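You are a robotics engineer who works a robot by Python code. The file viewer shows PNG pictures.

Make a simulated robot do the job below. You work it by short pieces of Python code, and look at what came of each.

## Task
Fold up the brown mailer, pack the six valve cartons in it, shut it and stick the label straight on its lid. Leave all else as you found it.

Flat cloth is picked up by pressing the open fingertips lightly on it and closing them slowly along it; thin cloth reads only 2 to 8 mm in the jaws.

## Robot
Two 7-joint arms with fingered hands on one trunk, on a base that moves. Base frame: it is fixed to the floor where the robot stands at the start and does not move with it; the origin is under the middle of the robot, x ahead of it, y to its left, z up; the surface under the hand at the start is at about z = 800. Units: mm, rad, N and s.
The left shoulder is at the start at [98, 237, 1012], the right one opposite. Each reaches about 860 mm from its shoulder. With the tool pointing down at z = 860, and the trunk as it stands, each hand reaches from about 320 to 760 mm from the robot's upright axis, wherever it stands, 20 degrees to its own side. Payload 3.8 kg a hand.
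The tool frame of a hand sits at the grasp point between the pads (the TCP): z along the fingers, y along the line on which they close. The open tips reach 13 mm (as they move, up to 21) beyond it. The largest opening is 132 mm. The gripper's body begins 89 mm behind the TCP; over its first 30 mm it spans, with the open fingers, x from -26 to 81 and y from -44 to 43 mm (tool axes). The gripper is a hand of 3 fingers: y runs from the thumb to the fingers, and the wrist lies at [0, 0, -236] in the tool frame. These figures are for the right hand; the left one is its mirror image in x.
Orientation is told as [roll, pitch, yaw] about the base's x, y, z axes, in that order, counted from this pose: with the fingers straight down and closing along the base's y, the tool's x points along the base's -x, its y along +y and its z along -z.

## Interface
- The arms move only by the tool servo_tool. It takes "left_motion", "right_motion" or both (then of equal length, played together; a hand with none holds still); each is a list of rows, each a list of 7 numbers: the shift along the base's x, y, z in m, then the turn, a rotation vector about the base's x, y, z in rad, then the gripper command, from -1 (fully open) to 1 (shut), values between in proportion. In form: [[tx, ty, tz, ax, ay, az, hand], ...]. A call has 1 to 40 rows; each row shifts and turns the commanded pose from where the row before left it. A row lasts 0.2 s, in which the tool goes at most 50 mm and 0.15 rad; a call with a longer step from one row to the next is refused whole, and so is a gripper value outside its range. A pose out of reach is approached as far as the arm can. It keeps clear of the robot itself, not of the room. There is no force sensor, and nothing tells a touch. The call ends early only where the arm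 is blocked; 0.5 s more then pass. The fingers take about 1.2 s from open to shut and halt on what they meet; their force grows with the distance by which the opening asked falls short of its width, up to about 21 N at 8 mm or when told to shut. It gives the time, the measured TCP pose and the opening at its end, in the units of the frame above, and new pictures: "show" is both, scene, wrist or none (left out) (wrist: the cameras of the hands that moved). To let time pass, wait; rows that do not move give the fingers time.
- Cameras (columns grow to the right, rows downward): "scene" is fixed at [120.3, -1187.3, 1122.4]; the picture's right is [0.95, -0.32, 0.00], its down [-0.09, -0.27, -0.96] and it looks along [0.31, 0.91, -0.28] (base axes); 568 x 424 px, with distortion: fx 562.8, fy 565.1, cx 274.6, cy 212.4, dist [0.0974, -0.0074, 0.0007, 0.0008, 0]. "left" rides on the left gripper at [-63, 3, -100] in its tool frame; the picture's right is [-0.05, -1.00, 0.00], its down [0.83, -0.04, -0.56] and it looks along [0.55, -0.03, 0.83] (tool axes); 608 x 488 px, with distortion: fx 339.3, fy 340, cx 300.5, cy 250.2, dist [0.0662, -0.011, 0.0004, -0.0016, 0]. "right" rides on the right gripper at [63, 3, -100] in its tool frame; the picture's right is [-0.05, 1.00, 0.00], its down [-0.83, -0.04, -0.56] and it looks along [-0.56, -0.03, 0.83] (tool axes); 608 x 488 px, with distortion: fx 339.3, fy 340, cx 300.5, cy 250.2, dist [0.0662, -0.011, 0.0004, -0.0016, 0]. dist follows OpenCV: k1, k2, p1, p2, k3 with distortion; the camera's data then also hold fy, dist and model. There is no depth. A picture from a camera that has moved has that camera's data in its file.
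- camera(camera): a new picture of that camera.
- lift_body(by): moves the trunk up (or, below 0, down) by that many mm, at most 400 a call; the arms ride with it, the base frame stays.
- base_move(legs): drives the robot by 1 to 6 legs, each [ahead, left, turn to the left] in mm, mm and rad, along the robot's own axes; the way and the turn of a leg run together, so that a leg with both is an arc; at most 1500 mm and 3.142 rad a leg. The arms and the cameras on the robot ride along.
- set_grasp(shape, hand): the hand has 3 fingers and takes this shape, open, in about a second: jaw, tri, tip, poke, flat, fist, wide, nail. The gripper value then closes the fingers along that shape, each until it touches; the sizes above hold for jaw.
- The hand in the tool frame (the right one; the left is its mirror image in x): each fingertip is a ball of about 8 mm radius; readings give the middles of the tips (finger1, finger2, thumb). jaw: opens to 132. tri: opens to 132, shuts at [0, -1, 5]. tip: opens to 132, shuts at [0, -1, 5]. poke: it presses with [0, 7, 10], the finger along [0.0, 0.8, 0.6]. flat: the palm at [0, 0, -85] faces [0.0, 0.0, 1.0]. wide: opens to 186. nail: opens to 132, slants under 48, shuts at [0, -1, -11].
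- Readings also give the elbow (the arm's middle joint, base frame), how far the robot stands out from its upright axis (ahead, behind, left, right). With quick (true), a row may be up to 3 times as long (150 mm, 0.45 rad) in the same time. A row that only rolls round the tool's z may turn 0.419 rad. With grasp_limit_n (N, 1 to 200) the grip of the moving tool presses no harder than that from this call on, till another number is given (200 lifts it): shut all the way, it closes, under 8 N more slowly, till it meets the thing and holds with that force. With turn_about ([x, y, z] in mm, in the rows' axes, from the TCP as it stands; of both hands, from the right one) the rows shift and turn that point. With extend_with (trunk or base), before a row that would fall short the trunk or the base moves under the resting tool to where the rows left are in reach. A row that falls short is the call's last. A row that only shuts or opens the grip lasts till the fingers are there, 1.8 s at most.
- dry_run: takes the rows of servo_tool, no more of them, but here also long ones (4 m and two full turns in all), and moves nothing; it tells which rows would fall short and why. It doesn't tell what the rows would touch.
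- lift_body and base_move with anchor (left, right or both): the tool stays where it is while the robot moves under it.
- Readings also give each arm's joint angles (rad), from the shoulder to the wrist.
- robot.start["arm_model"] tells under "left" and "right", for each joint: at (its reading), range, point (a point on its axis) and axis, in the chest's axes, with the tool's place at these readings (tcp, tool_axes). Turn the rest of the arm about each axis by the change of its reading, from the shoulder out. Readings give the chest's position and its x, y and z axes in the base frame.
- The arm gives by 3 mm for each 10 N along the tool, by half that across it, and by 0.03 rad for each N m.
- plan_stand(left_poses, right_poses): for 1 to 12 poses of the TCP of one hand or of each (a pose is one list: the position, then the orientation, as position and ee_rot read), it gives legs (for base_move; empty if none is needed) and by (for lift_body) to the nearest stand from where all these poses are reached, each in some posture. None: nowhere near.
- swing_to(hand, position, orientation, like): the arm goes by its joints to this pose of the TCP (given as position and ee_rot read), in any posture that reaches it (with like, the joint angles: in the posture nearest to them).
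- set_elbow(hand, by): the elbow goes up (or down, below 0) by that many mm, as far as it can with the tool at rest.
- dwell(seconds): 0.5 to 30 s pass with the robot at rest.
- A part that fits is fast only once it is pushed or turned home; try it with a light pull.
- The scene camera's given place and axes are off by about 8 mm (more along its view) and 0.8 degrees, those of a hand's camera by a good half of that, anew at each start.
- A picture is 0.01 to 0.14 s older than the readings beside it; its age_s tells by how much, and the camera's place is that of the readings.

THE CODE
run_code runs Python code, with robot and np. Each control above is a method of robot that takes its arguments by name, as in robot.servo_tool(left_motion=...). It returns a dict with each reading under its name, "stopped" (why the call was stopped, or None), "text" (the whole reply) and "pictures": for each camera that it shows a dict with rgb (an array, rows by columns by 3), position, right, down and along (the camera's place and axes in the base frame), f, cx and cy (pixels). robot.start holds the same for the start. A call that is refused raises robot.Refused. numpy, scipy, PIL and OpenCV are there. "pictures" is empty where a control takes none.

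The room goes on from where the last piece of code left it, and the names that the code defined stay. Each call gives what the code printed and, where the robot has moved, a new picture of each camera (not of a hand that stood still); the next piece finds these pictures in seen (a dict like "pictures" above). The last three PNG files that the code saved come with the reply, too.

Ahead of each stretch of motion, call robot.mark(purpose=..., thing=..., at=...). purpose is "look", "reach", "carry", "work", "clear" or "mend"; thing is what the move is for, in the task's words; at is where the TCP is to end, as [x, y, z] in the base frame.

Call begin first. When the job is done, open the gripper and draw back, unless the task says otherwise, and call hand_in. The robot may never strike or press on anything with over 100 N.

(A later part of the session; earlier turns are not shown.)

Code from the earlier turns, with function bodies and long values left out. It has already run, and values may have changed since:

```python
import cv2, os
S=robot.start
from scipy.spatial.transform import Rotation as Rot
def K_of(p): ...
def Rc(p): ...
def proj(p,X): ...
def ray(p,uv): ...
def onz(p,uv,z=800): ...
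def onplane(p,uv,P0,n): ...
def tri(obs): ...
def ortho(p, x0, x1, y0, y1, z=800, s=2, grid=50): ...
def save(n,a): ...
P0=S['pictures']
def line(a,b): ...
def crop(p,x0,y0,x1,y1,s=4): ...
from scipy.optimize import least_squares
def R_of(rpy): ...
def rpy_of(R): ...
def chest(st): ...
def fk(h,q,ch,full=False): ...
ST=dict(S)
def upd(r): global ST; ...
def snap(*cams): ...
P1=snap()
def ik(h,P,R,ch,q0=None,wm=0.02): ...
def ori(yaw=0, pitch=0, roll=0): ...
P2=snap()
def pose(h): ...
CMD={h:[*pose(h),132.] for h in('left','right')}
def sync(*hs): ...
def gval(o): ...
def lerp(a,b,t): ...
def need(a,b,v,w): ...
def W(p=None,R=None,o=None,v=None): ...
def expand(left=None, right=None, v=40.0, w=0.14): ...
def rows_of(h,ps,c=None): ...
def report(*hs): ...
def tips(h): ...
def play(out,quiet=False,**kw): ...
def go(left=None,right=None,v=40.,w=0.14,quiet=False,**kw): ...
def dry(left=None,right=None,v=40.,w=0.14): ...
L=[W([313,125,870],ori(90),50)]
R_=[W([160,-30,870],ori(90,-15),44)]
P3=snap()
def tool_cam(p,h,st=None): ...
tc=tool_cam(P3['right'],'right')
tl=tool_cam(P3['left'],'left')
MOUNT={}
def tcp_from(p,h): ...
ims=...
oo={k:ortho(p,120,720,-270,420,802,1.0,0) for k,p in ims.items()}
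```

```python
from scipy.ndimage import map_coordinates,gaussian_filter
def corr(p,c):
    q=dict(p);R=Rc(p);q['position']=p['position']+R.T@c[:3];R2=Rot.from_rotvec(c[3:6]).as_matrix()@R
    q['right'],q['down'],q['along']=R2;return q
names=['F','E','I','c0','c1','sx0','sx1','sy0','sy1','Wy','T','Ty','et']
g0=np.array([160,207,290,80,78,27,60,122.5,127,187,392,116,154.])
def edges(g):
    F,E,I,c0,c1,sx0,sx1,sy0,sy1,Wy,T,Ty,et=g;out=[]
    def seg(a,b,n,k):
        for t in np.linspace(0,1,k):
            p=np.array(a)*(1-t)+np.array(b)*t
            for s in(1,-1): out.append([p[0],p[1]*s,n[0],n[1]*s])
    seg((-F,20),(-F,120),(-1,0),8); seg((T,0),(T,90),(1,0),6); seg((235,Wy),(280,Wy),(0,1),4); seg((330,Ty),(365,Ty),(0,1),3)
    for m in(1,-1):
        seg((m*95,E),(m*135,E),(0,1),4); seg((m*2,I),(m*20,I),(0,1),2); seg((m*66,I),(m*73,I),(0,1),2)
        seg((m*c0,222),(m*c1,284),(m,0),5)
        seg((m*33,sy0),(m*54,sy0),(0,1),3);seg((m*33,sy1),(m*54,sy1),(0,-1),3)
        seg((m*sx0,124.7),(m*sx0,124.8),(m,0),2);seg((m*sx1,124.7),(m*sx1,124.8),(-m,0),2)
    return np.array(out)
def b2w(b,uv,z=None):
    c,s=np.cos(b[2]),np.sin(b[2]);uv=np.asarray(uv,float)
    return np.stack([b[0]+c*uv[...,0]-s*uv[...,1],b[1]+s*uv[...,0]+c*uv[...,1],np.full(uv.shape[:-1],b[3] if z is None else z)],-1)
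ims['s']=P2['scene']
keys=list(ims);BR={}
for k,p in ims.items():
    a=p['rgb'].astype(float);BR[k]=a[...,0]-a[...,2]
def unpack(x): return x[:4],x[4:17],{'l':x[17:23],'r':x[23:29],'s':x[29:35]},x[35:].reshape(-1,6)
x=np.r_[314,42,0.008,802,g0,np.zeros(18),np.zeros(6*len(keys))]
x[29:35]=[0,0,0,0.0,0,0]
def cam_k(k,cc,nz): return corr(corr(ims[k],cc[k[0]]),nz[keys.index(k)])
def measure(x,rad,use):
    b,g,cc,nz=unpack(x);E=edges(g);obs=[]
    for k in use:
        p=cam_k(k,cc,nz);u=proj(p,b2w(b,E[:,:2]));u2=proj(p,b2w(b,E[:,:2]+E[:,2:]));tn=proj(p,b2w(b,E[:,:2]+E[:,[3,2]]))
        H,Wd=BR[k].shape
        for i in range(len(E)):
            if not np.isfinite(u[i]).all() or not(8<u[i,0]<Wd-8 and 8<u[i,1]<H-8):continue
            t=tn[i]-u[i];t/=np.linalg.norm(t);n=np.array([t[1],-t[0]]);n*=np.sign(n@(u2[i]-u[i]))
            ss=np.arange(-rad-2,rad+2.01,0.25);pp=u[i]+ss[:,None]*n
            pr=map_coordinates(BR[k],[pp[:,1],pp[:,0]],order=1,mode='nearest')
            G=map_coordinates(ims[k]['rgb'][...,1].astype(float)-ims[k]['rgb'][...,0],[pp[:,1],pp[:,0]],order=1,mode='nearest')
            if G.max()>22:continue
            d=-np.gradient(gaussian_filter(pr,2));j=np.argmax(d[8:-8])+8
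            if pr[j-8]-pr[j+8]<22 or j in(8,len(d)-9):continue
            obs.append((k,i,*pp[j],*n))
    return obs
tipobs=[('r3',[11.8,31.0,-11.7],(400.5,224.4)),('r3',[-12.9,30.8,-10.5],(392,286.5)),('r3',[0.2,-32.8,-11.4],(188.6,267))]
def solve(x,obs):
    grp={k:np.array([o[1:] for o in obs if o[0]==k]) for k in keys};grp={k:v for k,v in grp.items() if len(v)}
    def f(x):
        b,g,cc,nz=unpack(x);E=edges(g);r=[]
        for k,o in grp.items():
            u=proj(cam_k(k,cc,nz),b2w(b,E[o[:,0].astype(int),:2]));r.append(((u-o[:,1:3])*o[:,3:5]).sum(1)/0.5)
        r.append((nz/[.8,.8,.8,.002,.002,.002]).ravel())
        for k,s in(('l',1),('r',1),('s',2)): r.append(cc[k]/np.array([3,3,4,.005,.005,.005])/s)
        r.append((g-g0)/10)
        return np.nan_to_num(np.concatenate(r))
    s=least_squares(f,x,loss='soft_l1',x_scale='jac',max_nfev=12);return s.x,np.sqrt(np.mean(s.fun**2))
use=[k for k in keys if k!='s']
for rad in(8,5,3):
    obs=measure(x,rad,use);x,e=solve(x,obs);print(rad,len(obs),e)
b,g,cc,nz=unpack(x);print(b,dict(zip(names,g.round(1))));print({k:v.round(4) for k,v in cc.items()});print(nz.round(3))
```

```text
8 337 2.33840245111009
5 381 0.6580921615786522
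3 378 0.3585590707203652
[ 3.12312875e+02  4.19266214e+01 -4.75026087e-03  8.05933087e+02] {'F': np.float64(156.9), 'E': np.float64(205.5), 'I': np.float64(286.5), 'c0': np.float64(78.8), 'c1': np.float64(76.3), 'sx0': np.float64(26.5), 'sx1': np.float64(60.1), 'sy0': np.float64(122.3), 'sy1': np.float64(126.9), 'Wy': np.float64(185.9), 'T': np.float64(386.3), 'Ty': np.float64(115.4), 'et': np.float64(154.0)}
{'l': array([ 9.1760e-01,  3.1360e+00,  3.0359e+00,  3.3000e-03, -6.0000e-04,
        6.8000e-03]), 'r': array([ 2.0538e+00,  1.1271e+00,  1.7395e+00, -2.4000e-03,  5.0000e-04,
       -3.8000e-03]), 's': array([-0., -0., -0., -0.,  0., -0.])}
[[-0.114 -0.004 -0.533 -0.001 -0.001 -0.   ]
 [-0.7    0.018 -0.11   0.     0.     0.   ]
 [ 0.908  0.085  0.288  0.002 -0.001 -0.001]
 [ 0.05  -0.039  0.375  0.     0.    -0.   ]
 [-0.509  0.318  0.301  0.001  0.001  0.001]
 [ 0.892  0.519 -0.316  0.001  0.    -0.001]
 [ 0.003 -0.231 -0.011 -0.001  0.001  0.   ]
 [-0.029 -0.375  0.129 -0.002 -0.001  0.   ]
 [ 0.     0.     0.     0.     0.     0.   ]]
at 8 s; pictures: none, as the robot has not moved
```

```python
CC={'left':cc['l'].copy(),'right':cc['r'].copy()}
def C(p,h): return corr(p,CC[h])
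def tcam(h): 
    q=dict(P0[h]);q['position']=MOUNT[h][0];q['right'],q['down'],q['along']=MOUNT[h][1];return corr(q,CC[h])
for h,tp in(('right',[[11.8,31.0,-11.7],[-12.9,30.8,-10.5],[0.2,-32.8,-11.4],[12,74,5],[-12,74,5],[0,-75,4]]),('left',[[-12.2,34.9,5.4],[11.6,35.0,5.1],[-0.7,-33.6,4.2],[-12,74,5],[12,74,5],[0,-75,4]])):
    print(h,proj(tcam(h),np.array(tp)).round(1).tolist())
for h,nm,uv,xx in[('right','nail f1',(494.6,208.5),22),('right','nail th',(96.5,261),11),('left','jaw50 f1',(116,178.5),-22),('left','jaw50 th',(447,237),-11),('right','open f1',(567,198),22),('right','open th',(36,257),11)]:
    print(nm,onplane(tcam(h),uv,[xx,0,0],[1,0,0]).round(1))
save('a.png',crop(P3['right'],90,375,190,488,12))
save('b.png',crop(P3['left'],70,140,240,330,7))
save('c.png',crop(P3['scene'],50,130,170,180,12))
```

```text
right [[397.9, 218.3], [388.9, 281.5], [192.3, 260.0], [521.2, 186.0], [500.6, 248.0], [83.8, 241.0]]
left [[192.8, 182.8], [200.3, 244.3], [393.1, 226.3], [65.4, 175.4], [88.3, 239.7], [511.7, 234.2]]
nail f1 [[ 22.   48.3 -27.8]]
nail th [[ 11.  -51.6 -25.5]]
jaw50 f1 [[-22.   46.7 -17.3]]
jaw50 th [[-11.  -41.2 -18.8]]
open f1 [[ 22.   65.9 -24.6]]
open th [[ 11.  -69.2 -22.2]]
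at 8 s; pictures: a.png, b.png, c.png
```

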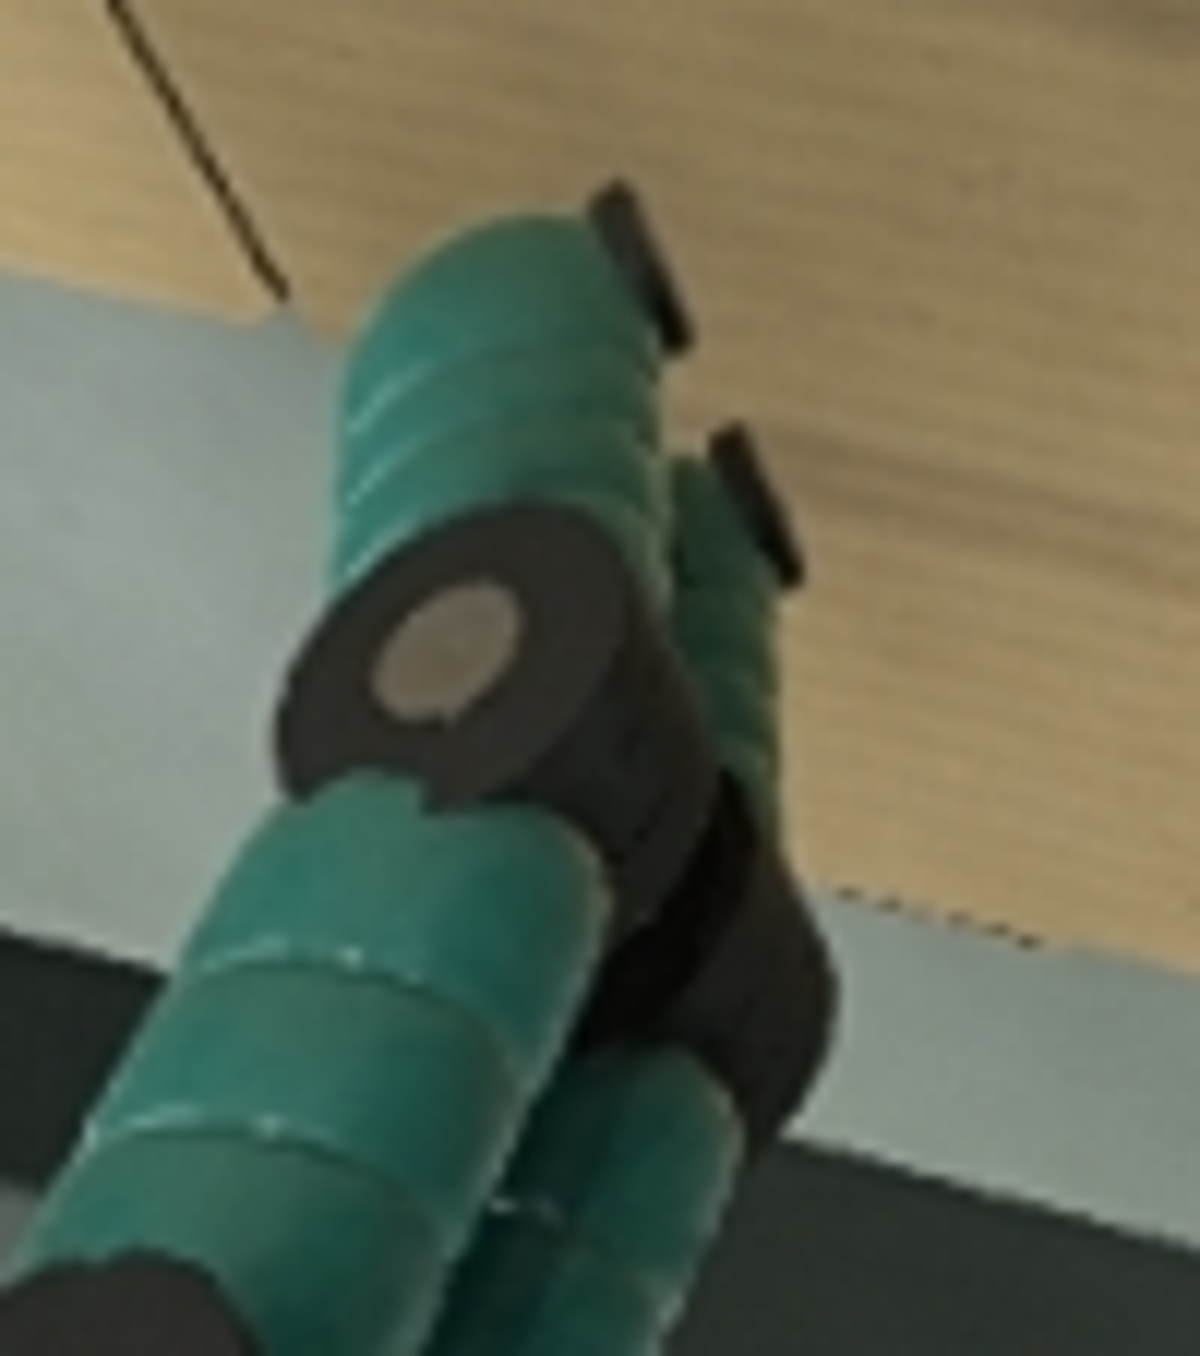

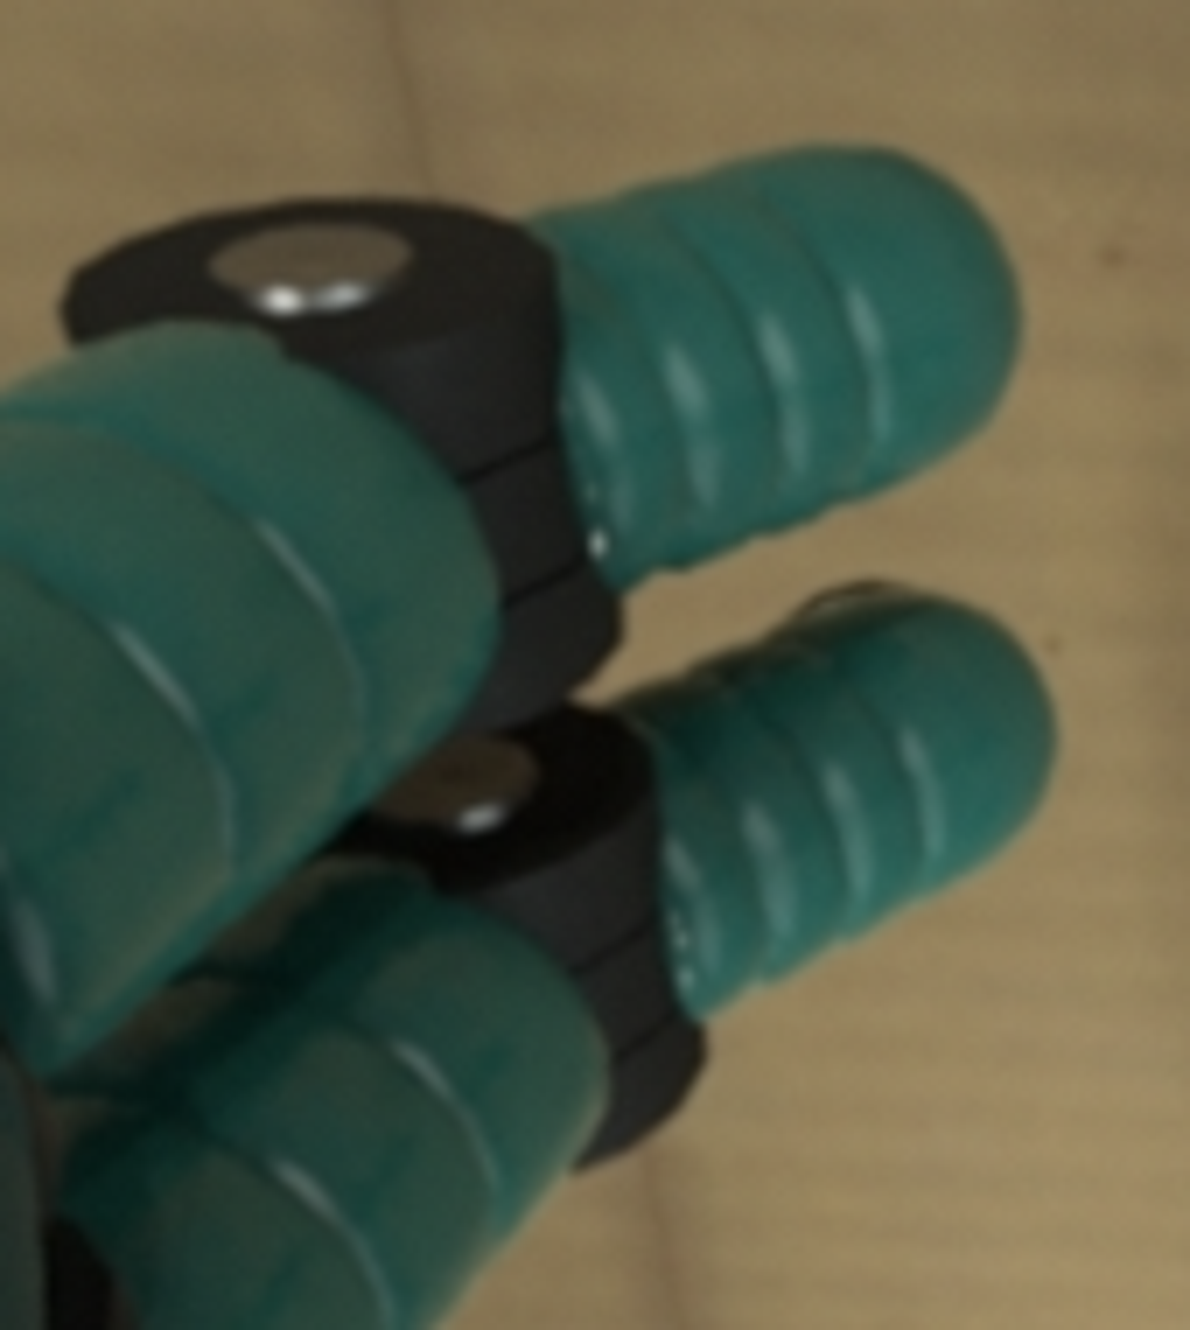

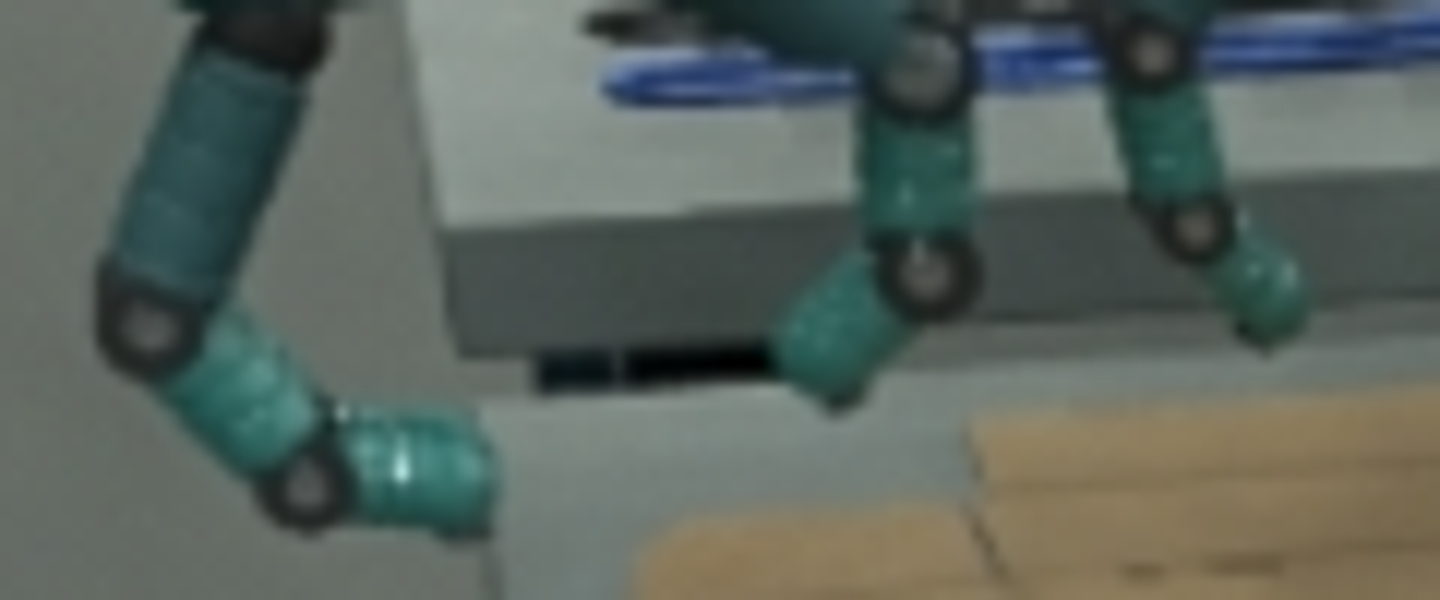

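```python
def plane_view(p,O,ex,ey,w,h,s=8,grid=10):
    O,ex,ey=map(lambda a:np.array(a,float),(O,ex,ey))
    a=(np.arange(int(w*s))/s-w/2);b=(np.arange(int(h*s))/s-h/2)
    X=O+a[None,:,None]*ex+b[:,None,None]*ey
    uv=np.nan_to_num(proj(p,X),nan=-100).astype(np.float32)
    o=cv2.remap(p['rgb'],uv[...,0],uv[...,1],cv2.INTER_CUBIC)
    for i in np.arange(-(w//2//grid)*grid,w/2,grid):
        for j in np.arange(-(h//2//grid)*grid,h/2,grid):
            cv2.drawMarker(o,(int((i+w/2)*s),int((j+h/2)*s)),(255,0,0) if (i or j) else (255,255,0),cv2.MARKER_CROSS,7,1)
    return o
print(tips('left'),tips('right'))
print(onplane(tcam('right'),[[399,224.4],[460,234]],[12,0,0],[1,0,0]))
print(onplane(tcam('right'),[[188.6,267],[133,279]],[0,0,0],[1,0,0]))
print(onplane(tcam('left'),[[192,185],[150,197]],[-12,0,0],[1,0,0]))
t=tips('left');t2=tips('right')
v1=plane_view(C(P3['right'],'right'),t[1] if t[1][1]<t[0][1] else t[0],[1,0,0],[0,0,-1],80,80)
v2=plane_view(P3['scene'],t2.mean(0)+[0,0,50],[1,0,0],[0,0,-1],200,200,3.2,20)
save('a.png',np.hstack([v1,v2]))
```

```text
[[278.27750437 137.07161297 865.35874928]
 [278.25284941 113.27241805 865.72984648]
 [346.81007313 125.79537891 866.7987372 ]] [[124.49261404 -40.37469903 875.89249639]
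 [124.86695404 -15.67132124 874.80944741]
 [186.1481624  -28.46988332 892.07763526]]
[[ 12.          30.37613222 -15.62938606]
 [ 12.          44.60698904 -22.30994614]]
[[-7.10542736e-15 -3.30614601e+01 -1.48407873e+01]
 [ 0.00000000e+00 -4.81612610e+01 -1.96004460e+01]]
[[-12.          34.83730183   4.0614326 ]
 [-12.          44.26845764  -6.35893773]]
at 8 s; pictures: a.png
```

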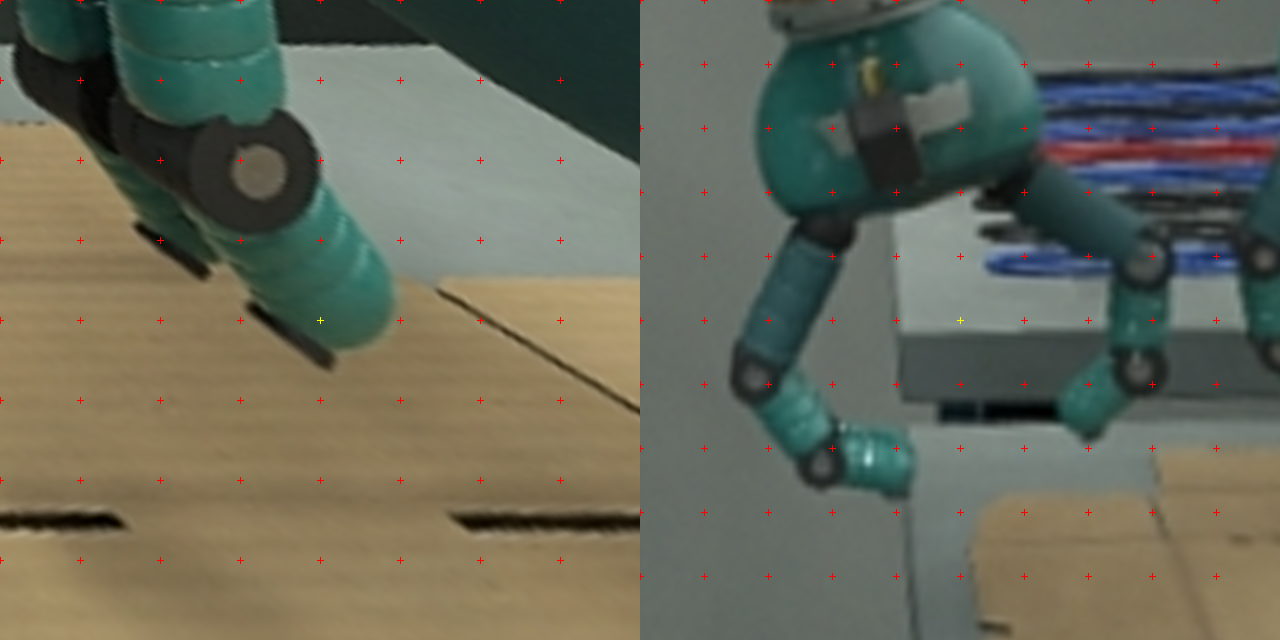

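```python
def at(pt,R,loc): return np.array(pt,float)-R@np.array(loc,float)
FN=[0,31,-11]
Rf=ori(90,-5)
robot.mark(purpose='reach',thing='brown mailer front wall',at=at([143,-30,818],Rf,FN).round().tolist())
go([W([313,125,828]),W([313,125,817],v=6)],[W(at([143,-30,826],Rf,FN),Rf),W(at([143,-30,819],Rf,FN))],v=25)
print(tips('left'),tips('right'))
P4=snap()
for h in('left','right'):
    p,R=tcp_from(P4[h],h);print(h,p.round(1),rpy_of(R).round(3))
```

```text
left pos [315.4 125.5 817. ] err [2.4 0.5 0. ] rot err [ 0.1 -0.1 -0. ] open 50.4 tips [[-11.5, 32.5, 4.7], [12.0, 33.4, 5.5], [-0.7, -33.6, 4.2]] 
    q [1.306, 0.703, -1.182, 1.681, -1.878, 1.518, 1.215] elb [183.8, 395.7, 1076.8] t 9.5
right pos [174.7 -30.3 811.9] err [-0.1 -0.3  1.2] rot err [-0.1  0.2  0.1] open 41.5 tips [[11.7, 30.8, -10.4], [-12.4, 30.6, -11.0], [-0.7, -30.9, -12.2]] 
    q [1.351, 0.74, -1.428, 2.208, 1.103, -1.487, -1.367] elb [184.3, -325.5, 1090.8] t 9.5
[[282.91863684 137.03062867 812.24651182]
 [282.0015259  113.53216509 811.42121383]
 [349.00888286 126.177369   812.86791042]] [[143.15012198 -42.03019921 819.69086795]
 [143.27006669 -17.92943476 820.28143234]
 [204.46657174 -29.54942106 826.64882498]]
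left [313.4 124.4 818.2] [-3.000e-03 -1.000e-03  1.568e+00]
right [173.1 -30.6 812.4] [-0.082  0.002  1.573]
at 10 s; pictures: scene, right, left
```

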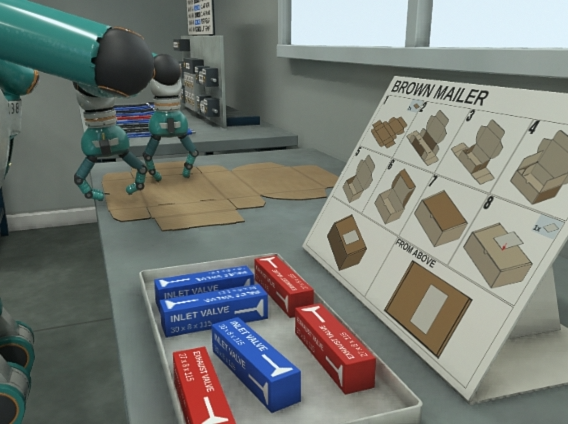

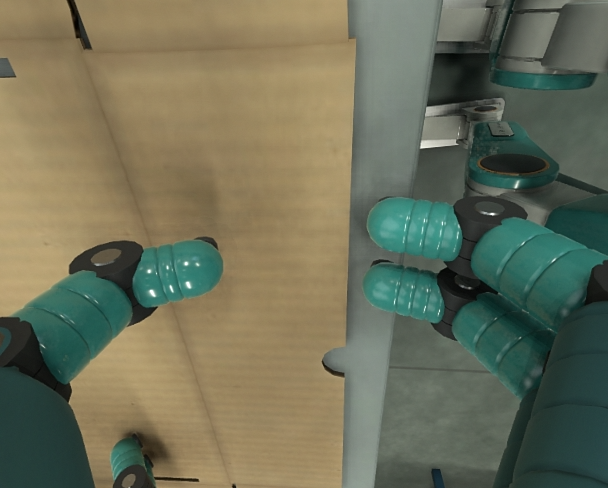

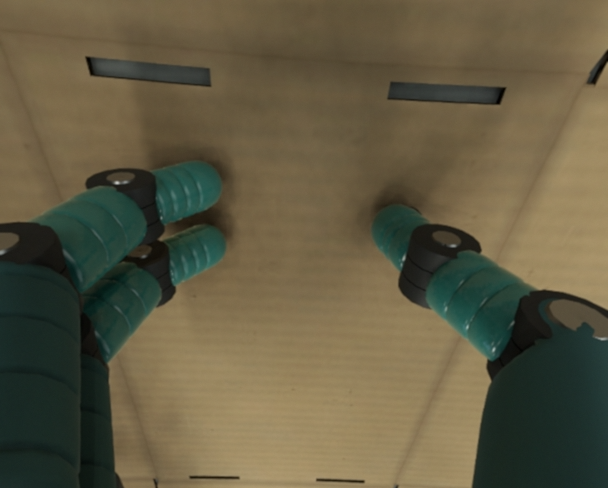

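```python
def ball_fit(p,h,c0,dirs):
    # silhouette of the tip: edge points along given image directions, fit a cone -> centre pixel and distance for r=8
    a=p['rgb'].astype(float);G=a[...,1]-a[...,0];pts=[]
    for an in np.radians(dirs):
        n=np.array([np.cos(an),np.sin(an)]);ss=np.arange(10,42,0.25);pp=np.array(c0)+ss[:,None]*n
        pr=map_coordinates(G,[pp[:,1],pp[:,0]],order=1);d=-np.gradient(gaussian_filter(pr,2));pts.append(pp[np.argmax(d)])
    D=ray(p,pts)
    s=least_squares(lambda x:np.arccos(D@ray(p,x[:2])[0])-x[2],[*c0,0.07],loss='soft_l1',f_scale=0.002)
    return s.x[:2].round(1),round(s.x[2],4),np.abs(s.fun).mean().round(4)
print(ball_fit(P4['right'],'right',(395,224),range(100,250,10)),ball_fit(P4['right'],'right',(388,286),range(100,250,10)),ball_fit(P4['right'],'right',(195,266),range(-50,70,10)))
print(ball_fit(P4['left'],'left',(197,186),range(-90,60,10)),ball_fit(P4['left'],'left',(205,246),range(-70,60,10)),ball_fit(P4['left'],'left',(395,228),range(150,280,10)))
print(ball_fit(P0['right'],'right',(520,192),range(150,290,10)),ball_fit(P0['right'],'right',(500,253),range(150,280,10)),ball_fit(P0['right'],'right',(82,245),range(-120,20,10)))
print(ball_fit(P0['left'],'left',(62,177),range(-110,40,10)),ball_fit(P0['left'],'left',(86,240),range(-90,40,10)),ball_fit(P0['left'],'left',(515,236),range(160,290,10)))
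```

```text
(array([395.1, 223.4]), np.float64(0.0761), np.float64(0.0008)) (array([386.6, 285.6]), np.float64(0.0668), np.float64(0.0003)) (array([193.6, 267. ]), np.float64(0.078), np.float64(0.0005))
(array([197. , 185.1]), np.float64(0.0644), np.float64(0.0003)) (array([203.7, 245.6]), np.float64(0.0597), np.float64(0.0003)) (array([397.9, 230.1]), np.float64(0.0737), np.float64(0.0006))
(array([523.5, 191.9]), np.float64(0.0583), np.float64(0.0003)) (array([502.9, 252.2]), np.float64(0.0543), np.float64(0.0004)) (array([ 77.2, 244.9]), np.float64(0.0609), np.float64(0.0007))
(array([ 60. , 175.5]), np.float64(0.0563), np.float64(0.0006)) (array([ 81. , 239.6]), np.float64(0.055), np.float64(0.0014)) (array([518.7, 236.3]), np.float64(0.0623), np.float64(0.0007))
at 10 s; pictures: none, as the robot has not moved
```

```python
tipobs=[('r',[11.7,30.8,-10.4],(395.1,223.4)),('r',[-12.4,30.6,-11.0],(386.6,285.6)),('r',[-0.7,-30.9,-12.2],(193.6,267)),
('l',[-11.5,32.5,4.7],(197,185.1)),('l',[12,33.4,5.5],(203.7,245.6)),('l',[-0.7,-33.6,4.2],(397.9,230.1)),
('r',[12,73.6,5],(523.5,191.9)),('r',[-12,73.8,4.8],(502.9,252.2)),('r',[0,-75,3.8],(77.2,244.9)),
('l',[-12,73.8,5.2],(60,175.5)),('l',[12,73.8,4.9],(81,239.6)),('l',[0,-75,4],(518.7,236.3))]
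ims['l4']=P4['left'];ims['r4']=P4['right']
for k in('l4','r4'):
    a=ims[k]['rgb'].astype(float);BR[k]=a[...,0]-a[...,2]
keys=list(ims);x=np.r_[x,np.zeros(12)] if len(x)<35+6*len(keys) else x
def tcam0(h):
    q=dict(P0[h]);q['position']=MOUNT[h][0];q['right'],q['down'],q['along']=MOUNT[h][1];return q
TC={'l':tcam0('left'),'r':tcam0('right')}
def solve(x,obs):
    grp={k:np.array([o[1:] for o in obs if o[0]==k]) for k in keys};grp={k:v for k,v in grp.items() if len(v)}
    def f(x):
        b,g,cc,nz=unpack(x);E=edges(g);r=[]
        for k,o in grp.items():
            u=proj(cam_k(k,cc,nz),b2w(b,E[o[:,0].astype(int),:2]));r.append(((u-o[:,1:3])*o[:,3:5]).sum(1)/0.5)
        r.append((nz/[.7,.7,.7,.002,.002,.002]).ravel())
        for k,s in(('l',1),('r',1),('s',3)): r.append(cc[k]/np.array([3,3,4,.005,.005,.005])/s)
        r.append((g-g0)/10)
        for k,X,u in tipobs: r.append((proj(corr(TC[k],cc[k]),np.array(X,float))-u)/2.0)
        return np.nan_to_num(np.concatenate(r))
    s=least_squares(f,x,loss='soft_l1',x_scale='jac',max_nfev=12);print(s.fun[-24:].round(1));return s.x,np.sqrt(np.mean(s.fun**2))
use=[k for k in keys if k!='s']
for rad in(6,3):
    obs=measure(x,rad,use);x,e=solve(x,obs);print(rad,len(obs),e)
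b,g,cc,nz=unpack(x);np.set_printoptions(suppress=True,linewidth=160);print(b,dict(zip(names,g.round(1).tolist())));print({k:v.round(4) for k,v in cc.items()});print(nz.round(3))
CC={'left':cc['l'].copy(),'right':cc['r'].copy()}
```

```text
[ 0.6 -2.8  1.2 -1.5  2.1 -1.1  1.1  0.4  0.3 -0.3 -2.3 -1.8 -1.5 -2.4
 -1.1 -1.4  2.7 -1.3  2.4 -0.3  3.2  0.2 -3.2 -0.9]
6 460 0.5030913854241778
[ 0.6 -1.1  1.   0.6  0.2  0.7  0.4  0.6 -0.3  0.5 -0.8 -1.  -0.5 -0.9
 -0.4  0.4  0.   0.1 -0.2 -0.4  1.1  0.8 -0.3  0.1]
3 458 0.3877988026453394
[311.78450442  41.91812179  -0.00244806 803.59543696] {'F': 156.7, 'E': 205.1, 'I': 286.0, 'c0': 78.5, 'c1': 76.1, 'sx0': 26.3, 'sx1': 60.1, 'sy0': 122.2, 'sy1': 126.8, 'Wy': 185.6, 'T': 385.7, 'Ty': 115.1, 'et': 154.0}
{'l': array([ 0.5606,  2.2446,  6.2715,  0.0046, -0.002 ,  0.0092]), 'r': array([ 2.5691, -0.3834,  3.9895, -0.0025, -0.0004, -0.0018]), 's': array([ 0.,  0., -0., -0., -0., -0.])}
[[-0.     0.292 -0.708 -0.001 -0.001 -0.   ]
 [-0.754  0.015 -0.021  0.     0.     0.001]
 [ 1.01   0.158  0.24   0.001 -0.001 -0.002]
 [-0.026 -0.091  0.382 -0.     0.    -0.   ]
 [-0.179  0.115  0.203  0.     0.     0.001]
 [ 0.41   0.34  -0.087  0.001 -0.    -0.001]
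 [-0.579 -0.759  0.233 -0.     0.002  0.   ]
 [ 0.178 -0.132 -0.32  -0.002 -0.    -0.   ]
 [-0.     0.    -0.     0.     0.     0.   ]
 [ 0.396 -0.456 -0.786  0.    -0.     0.001]
 [-0.555 -0.103  0.18  -0.     0.    -0.   ]]
at 10 s; pictures: none, as the robot has not moved
```

```python
robot.mark(purpose='work',thing='brown mailer front wall',at=at([146,-30,807],Rf,FN).round().tolist())
go([W([313,125,813])],[W(at([145,-30,807],Rf,FN))],v=5)
print(tips('left'),tips('right'))
def rep2(P):
    for h in('left','right'):
        if h in P:
            p,R=tcp_from(P[h],h);print(h,'cam-derived',p.round(1),'err',(p-CMD[h][0]).round(1))
P5=snap();rep2(P5)
```

```text
left pos [313.  125.2 816.2] err [0.  0.2 3.2] rot err [ 0.   0.1 -0.1] open 50.7 tips [[-11.5, 32.5, 4.7], [12.0, 33.4, 5.5], [-0.7, -33.6, 4.2]] 
    q [1.306, 0.7, -1.183, 1.674, -1.874, 1.518, 1.21] elb [183.1, 391.6, 1080.0] t 10.4
right pos [175.6 -30.5 800.4] err [-1.2 -0.5  1.7] rot err [-0.1  0.1  0.1] open 41.5 tips [[11.7, 30.8, -10.4], [-12.4, 30.6, -11.0], [-0.7, -30.9, -12.2]] 
    q [1.332, 0.737, -1.445, 2.185, 1.075, -1.468, -1.381] elb [182.3, -324.7, 1079.7] t 10.4
[[280.51602644 136.75837045 811.53250234]
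 [279.57301469 113.26002649 810.73340274]
 [346.59698643 125.8396499  811.96640211]] [[144.03462686 -42.23028101 808.12772452]
 [144.15334195 -18.12951774 808.71858559]
 [205.33701311 -29.74939713 815.20833032]]
left cam-derived [313.3 125.  818.2] err [ 0.3 -0.   5.2]
right cam-derived [175.6 -32.4 800.6] err [-1.2 -2.4  1.8]
at 10 s; pictures: scene, right
```

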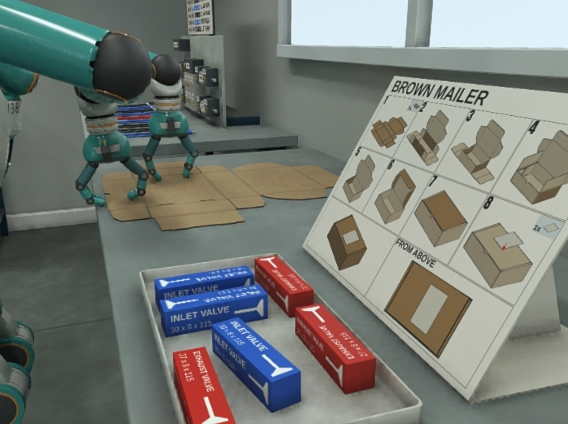

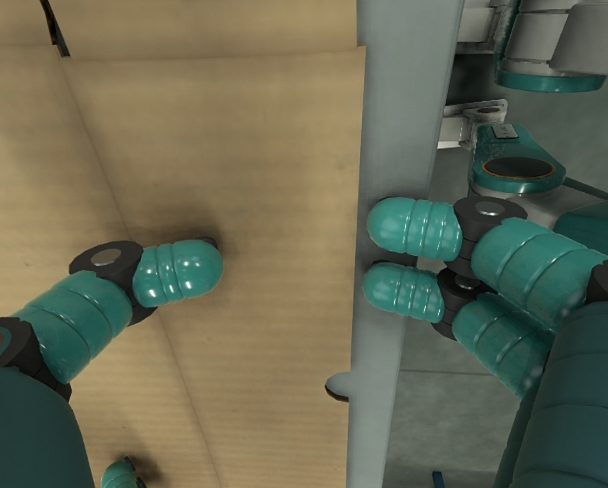

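```python
go(None,[W(at([146,-30,805],Rf,FN)),W(at([154,-30,805],Rf,FN))],v=3)
print(tips('right'))
P6=snap();rep2(P6)
save('a.png',crop(P6['right'],280,150,500,420,5))
save('b.png',crop(P6['scene'],70,150,190,230,10))
```

```text
right pos [182.5 -29.9 799.2] err [-3.3  0.1  2.5] rot err [-0.1  0.4  0.2] open 44.7 tips [[12.9, 31.4, -10.4], [-12.3, 30.8, -10.9], [-0.7, -30.9, -12.2]] 
    q [1.335, 0.737, -1.44, 2.157, 1.091, -1.457, -1.408] elb [184.8, -324.2, 1082.7] t 11.7
[[150.41078061 -42.89500602 807.07031242]
 [150.88816729 -17.69281355 807.59146182]
 [212.32377096 -29.0898204  813.82963755]]
left cam-derived [313.7 125.1 817.5] err [0.7 0.1 4.5]
right cam-derived [181.8 -30.8 799.2] err [-4.  -0.8  2.5]
at 12 s; pictures: scene, right, a.png, b.png
```

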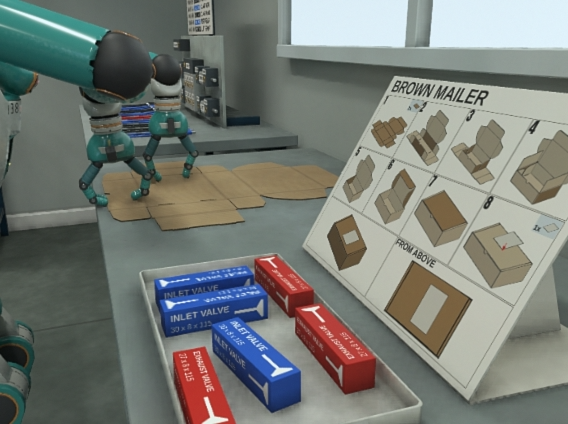

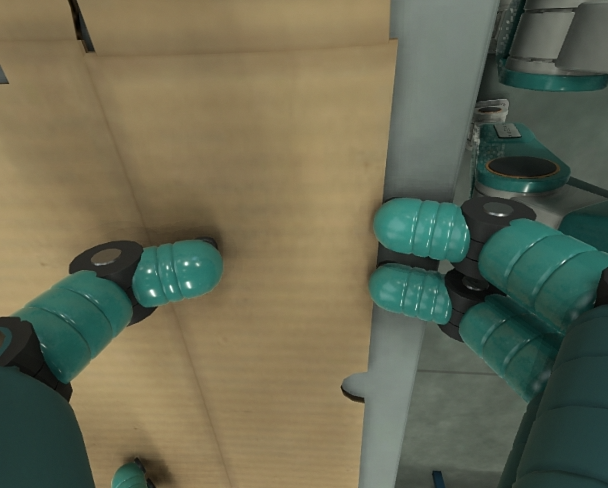

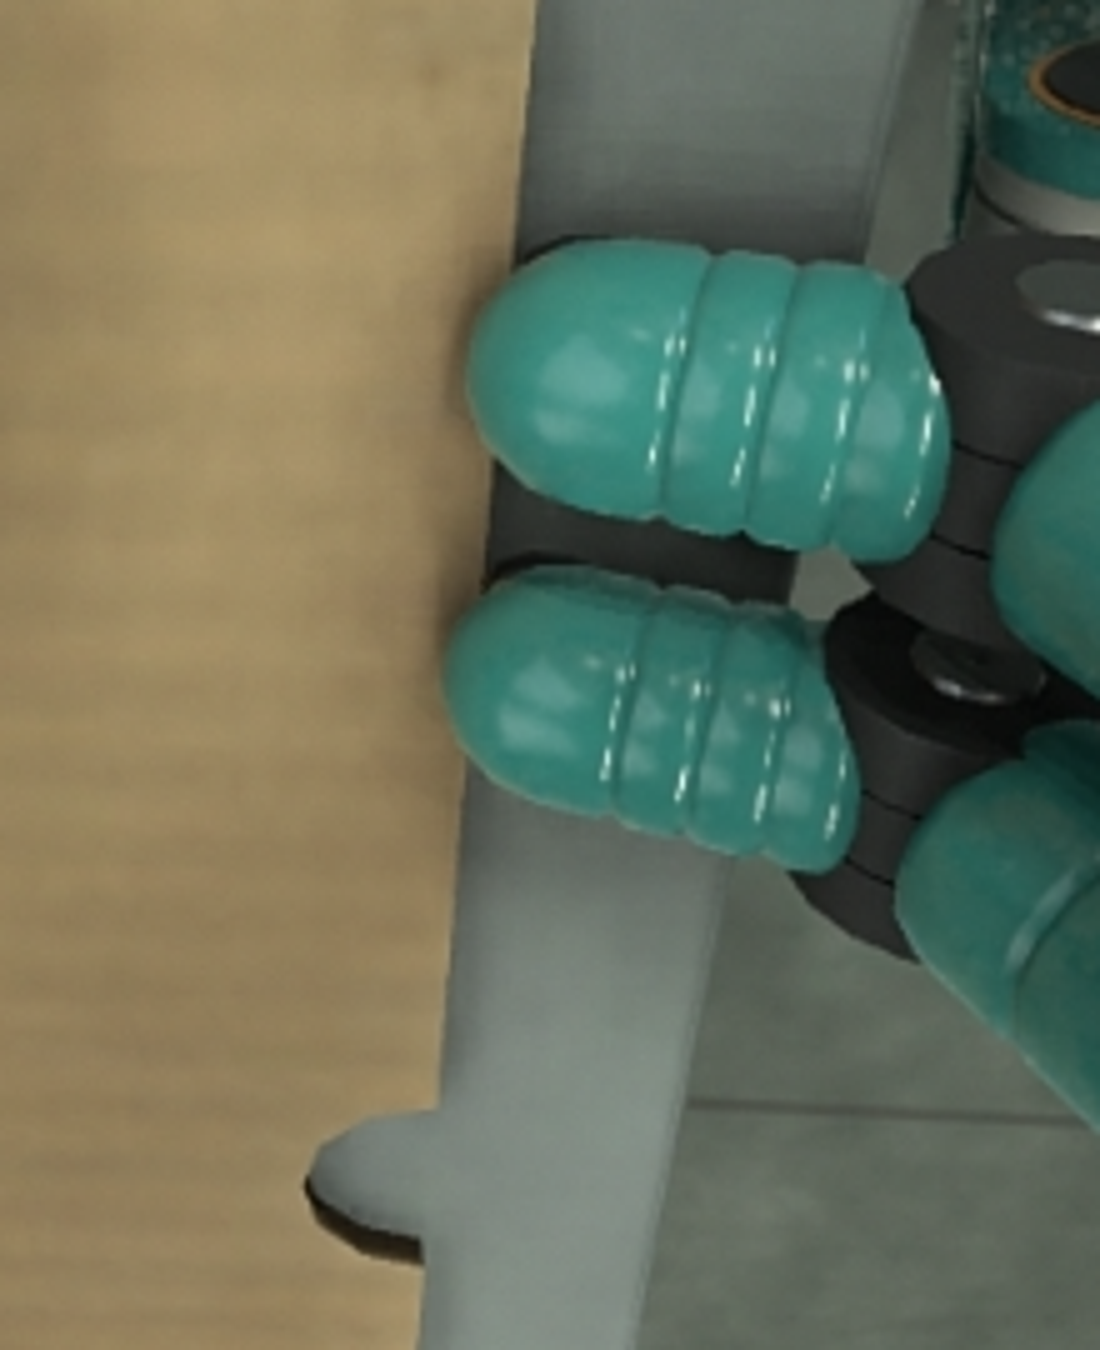

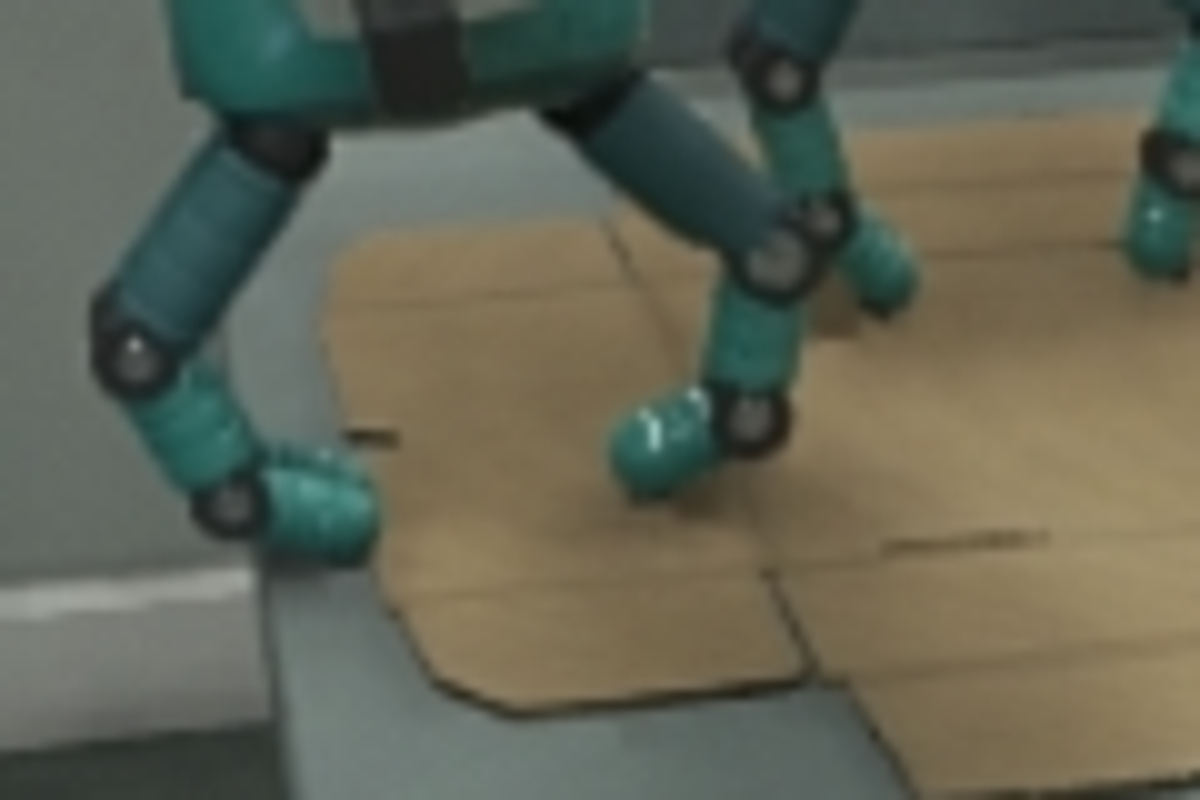

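```python
def arc(h,P,axis,deg,step=4,frac=1.0,loc=(0,0,0),c=None,o=None):
    # rotate tool point loc about the line (P,axis); the hand turns by frac of it
    c=c or CMD[h];axis=np.array(axis,float);axis/=np.linalg.norm(axis);n=max(1,int(np.ceil(abs(deg)/step)));out=[]
    X=c[0]+c[1]@np.array(loc,float)
    for i in range(1,n+1):
        a=np.radians(deg*i/n);R=Rot.from_rotvec(axis*a*frac).as_matrix()@c[1]
        out.append(W(np.array(P)+Rot.from_rotvec(axis*a).as_matrix()@(X-P)-R@np.array(loc,float),R,None if o is None else c[2]+(o-c[2])*i/n))
    return out
FC=np.array([231.5,0,802.])
robot.mark(purpose='work',thing='brown mailer front wall',at=[188,-30,812])
go(None,arc('right',FC,[0,1,0],15,2.5,0.6,FN))
print(tips('right'))
P7=snap();rep2(P7)
save('b.png',crop(P7['scene'],70,150,190,230,10))
```

```text
right pos [186.8 -29.9 813.5] err [-0.8  0.1  1.7] rot err [ 0.1  0.  -0.1] open 42.4 tips [[12.1, 30.2, -11.5], [-11.9, 29.7, -10.4], [-0.7, -30.9, -12.2]] 
    q [1.358, 0.752, -1.375, 2.061, 1.309, -1.447, -1.543] elb [186.6, -324.1, 1092.3] t 13.2
[[157.45658991 -41.96088719 827.0720037 ]
 [157.92154143 -17.9605634  825.96372674]
 [218.47881699 -29.26691369 823.50958322]]
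left cam-derived [313.7 124.2 817.6] err [ 0.7 -0.8  4.6]
right cam-derived [187.6 -32.5 813.1] err [-0.  -2.5  1.3]
at 13 s; pictures: scene, right, b.png
```

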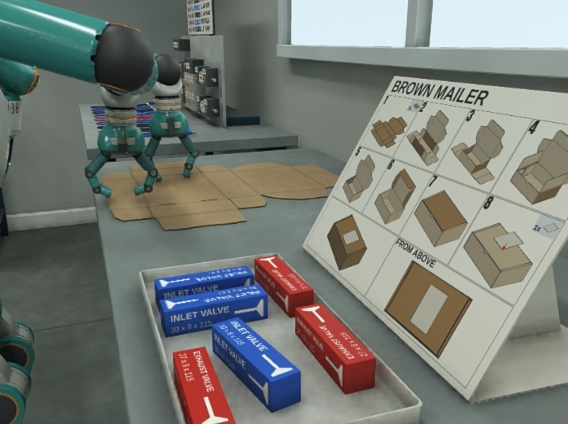

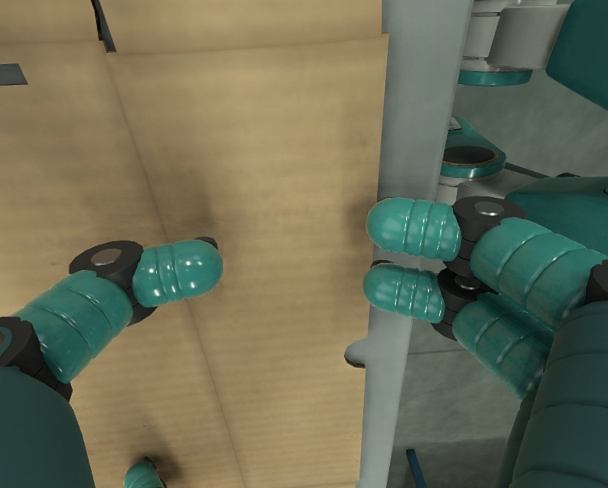

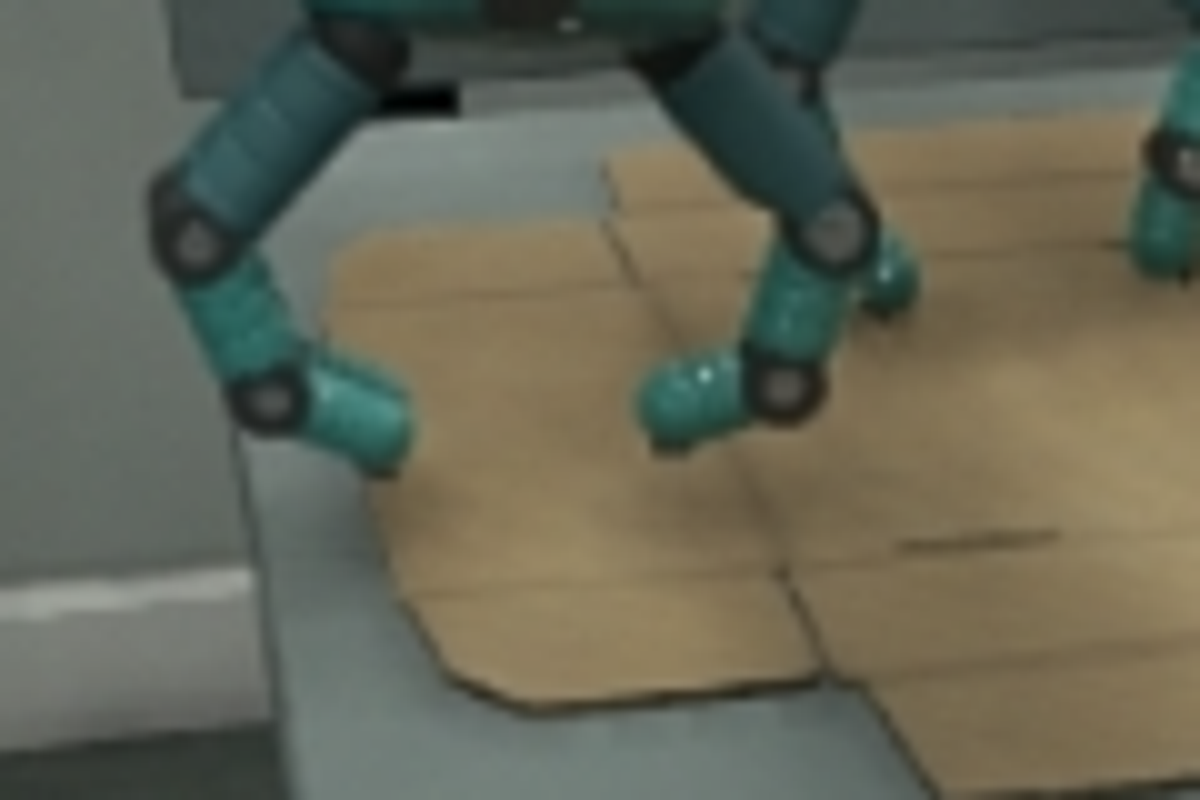

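```python
G=g.copy();BP=b.copy()
def fit_blank(pics,b0,sel=None,rads=(10,5,3)):
    b=np.array(b0,float);E=edges(G)
    if sel is not None:E=E[sel(E)]
    for rad in rads:
        obs=[]
        for p in pics:
            a=p['rgb'].astype(float);br=a[...,0]-a[...,2];gr=a[...,1]-a[...,0]
            u=proj(p,b2w(b,E[:,:2]));u2=proj(p,b2w(b,E[:,:2]+E[:,2:]));tn=proj(p,b2w(b,E[:,:2]+E[:,[3,2]]));H,Wd=br.shape;o=[]
            for i in range(len(E)):
                if not np.isfinite(u[i]).all() or not(8<u[i,0]<Wd-8 and 8<u[i,1]<H-8):continue
                t=tn[i]-u[i];t/=np.linalg.norm(t);n=np.array([t[1],-t[0]]);n*=np.sign(n@(u2[i]-u[i]))
                ss=np.arange(-rad-2,rad+2.01,0.25);pp=u[i]+ss[:,None]*n
                pr=map_coordinates(br,[pp[:,1],pp[:,0]],order=1,mode='nearest')
                if map_coordinates(gr,[pp[:,1],pp[:,0]],order=1,mode='nearest').max()>22:continue
                d=-np.gradient(gaussian_filter(pr,2));j=np.argmax(d[8:-8])+8
                if pr[j-8]-pr[j+8]<22 or j in(8,len(d)-9):continue
                o.append((i,*pp[j],*n))
            if o:obs.append((p,np.array(o)))
        f=lambda v:np.concatenate([((proj(p,b2w(np.r_[v,b[3]],E[o[:,0].astype(int),:2]))-o[:,1:3])*o[:,3:5]).sum(1) for p,o in obs])
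        s=least_squares(f,b[:3],loss='soft_l1',x_scale=[1,1,.01]);b[:3]=s.x
    print('blank',b.round(3),'n',len(s.fun),'res',np.abs(s.fun).mean().round(2));return b
BP=fit_blank([C(P7['left'],'left'),C(P7['right'],'right')],[BP[0]+2,BP[1],0.02,BP[3]],rads=(16,8,3))
save('a.png',ortho(C(P7['right'],'right'),110,300,-110,200,800,4,25))
save('b.png',ortho(C(P7['left'],'left'),200,420,-200,200,803,3,25))
```

```text
blank [313.251  41.722   0.008 803.595] n 36 res 0.62
at 13 s; pictures: a.png, b.png
```

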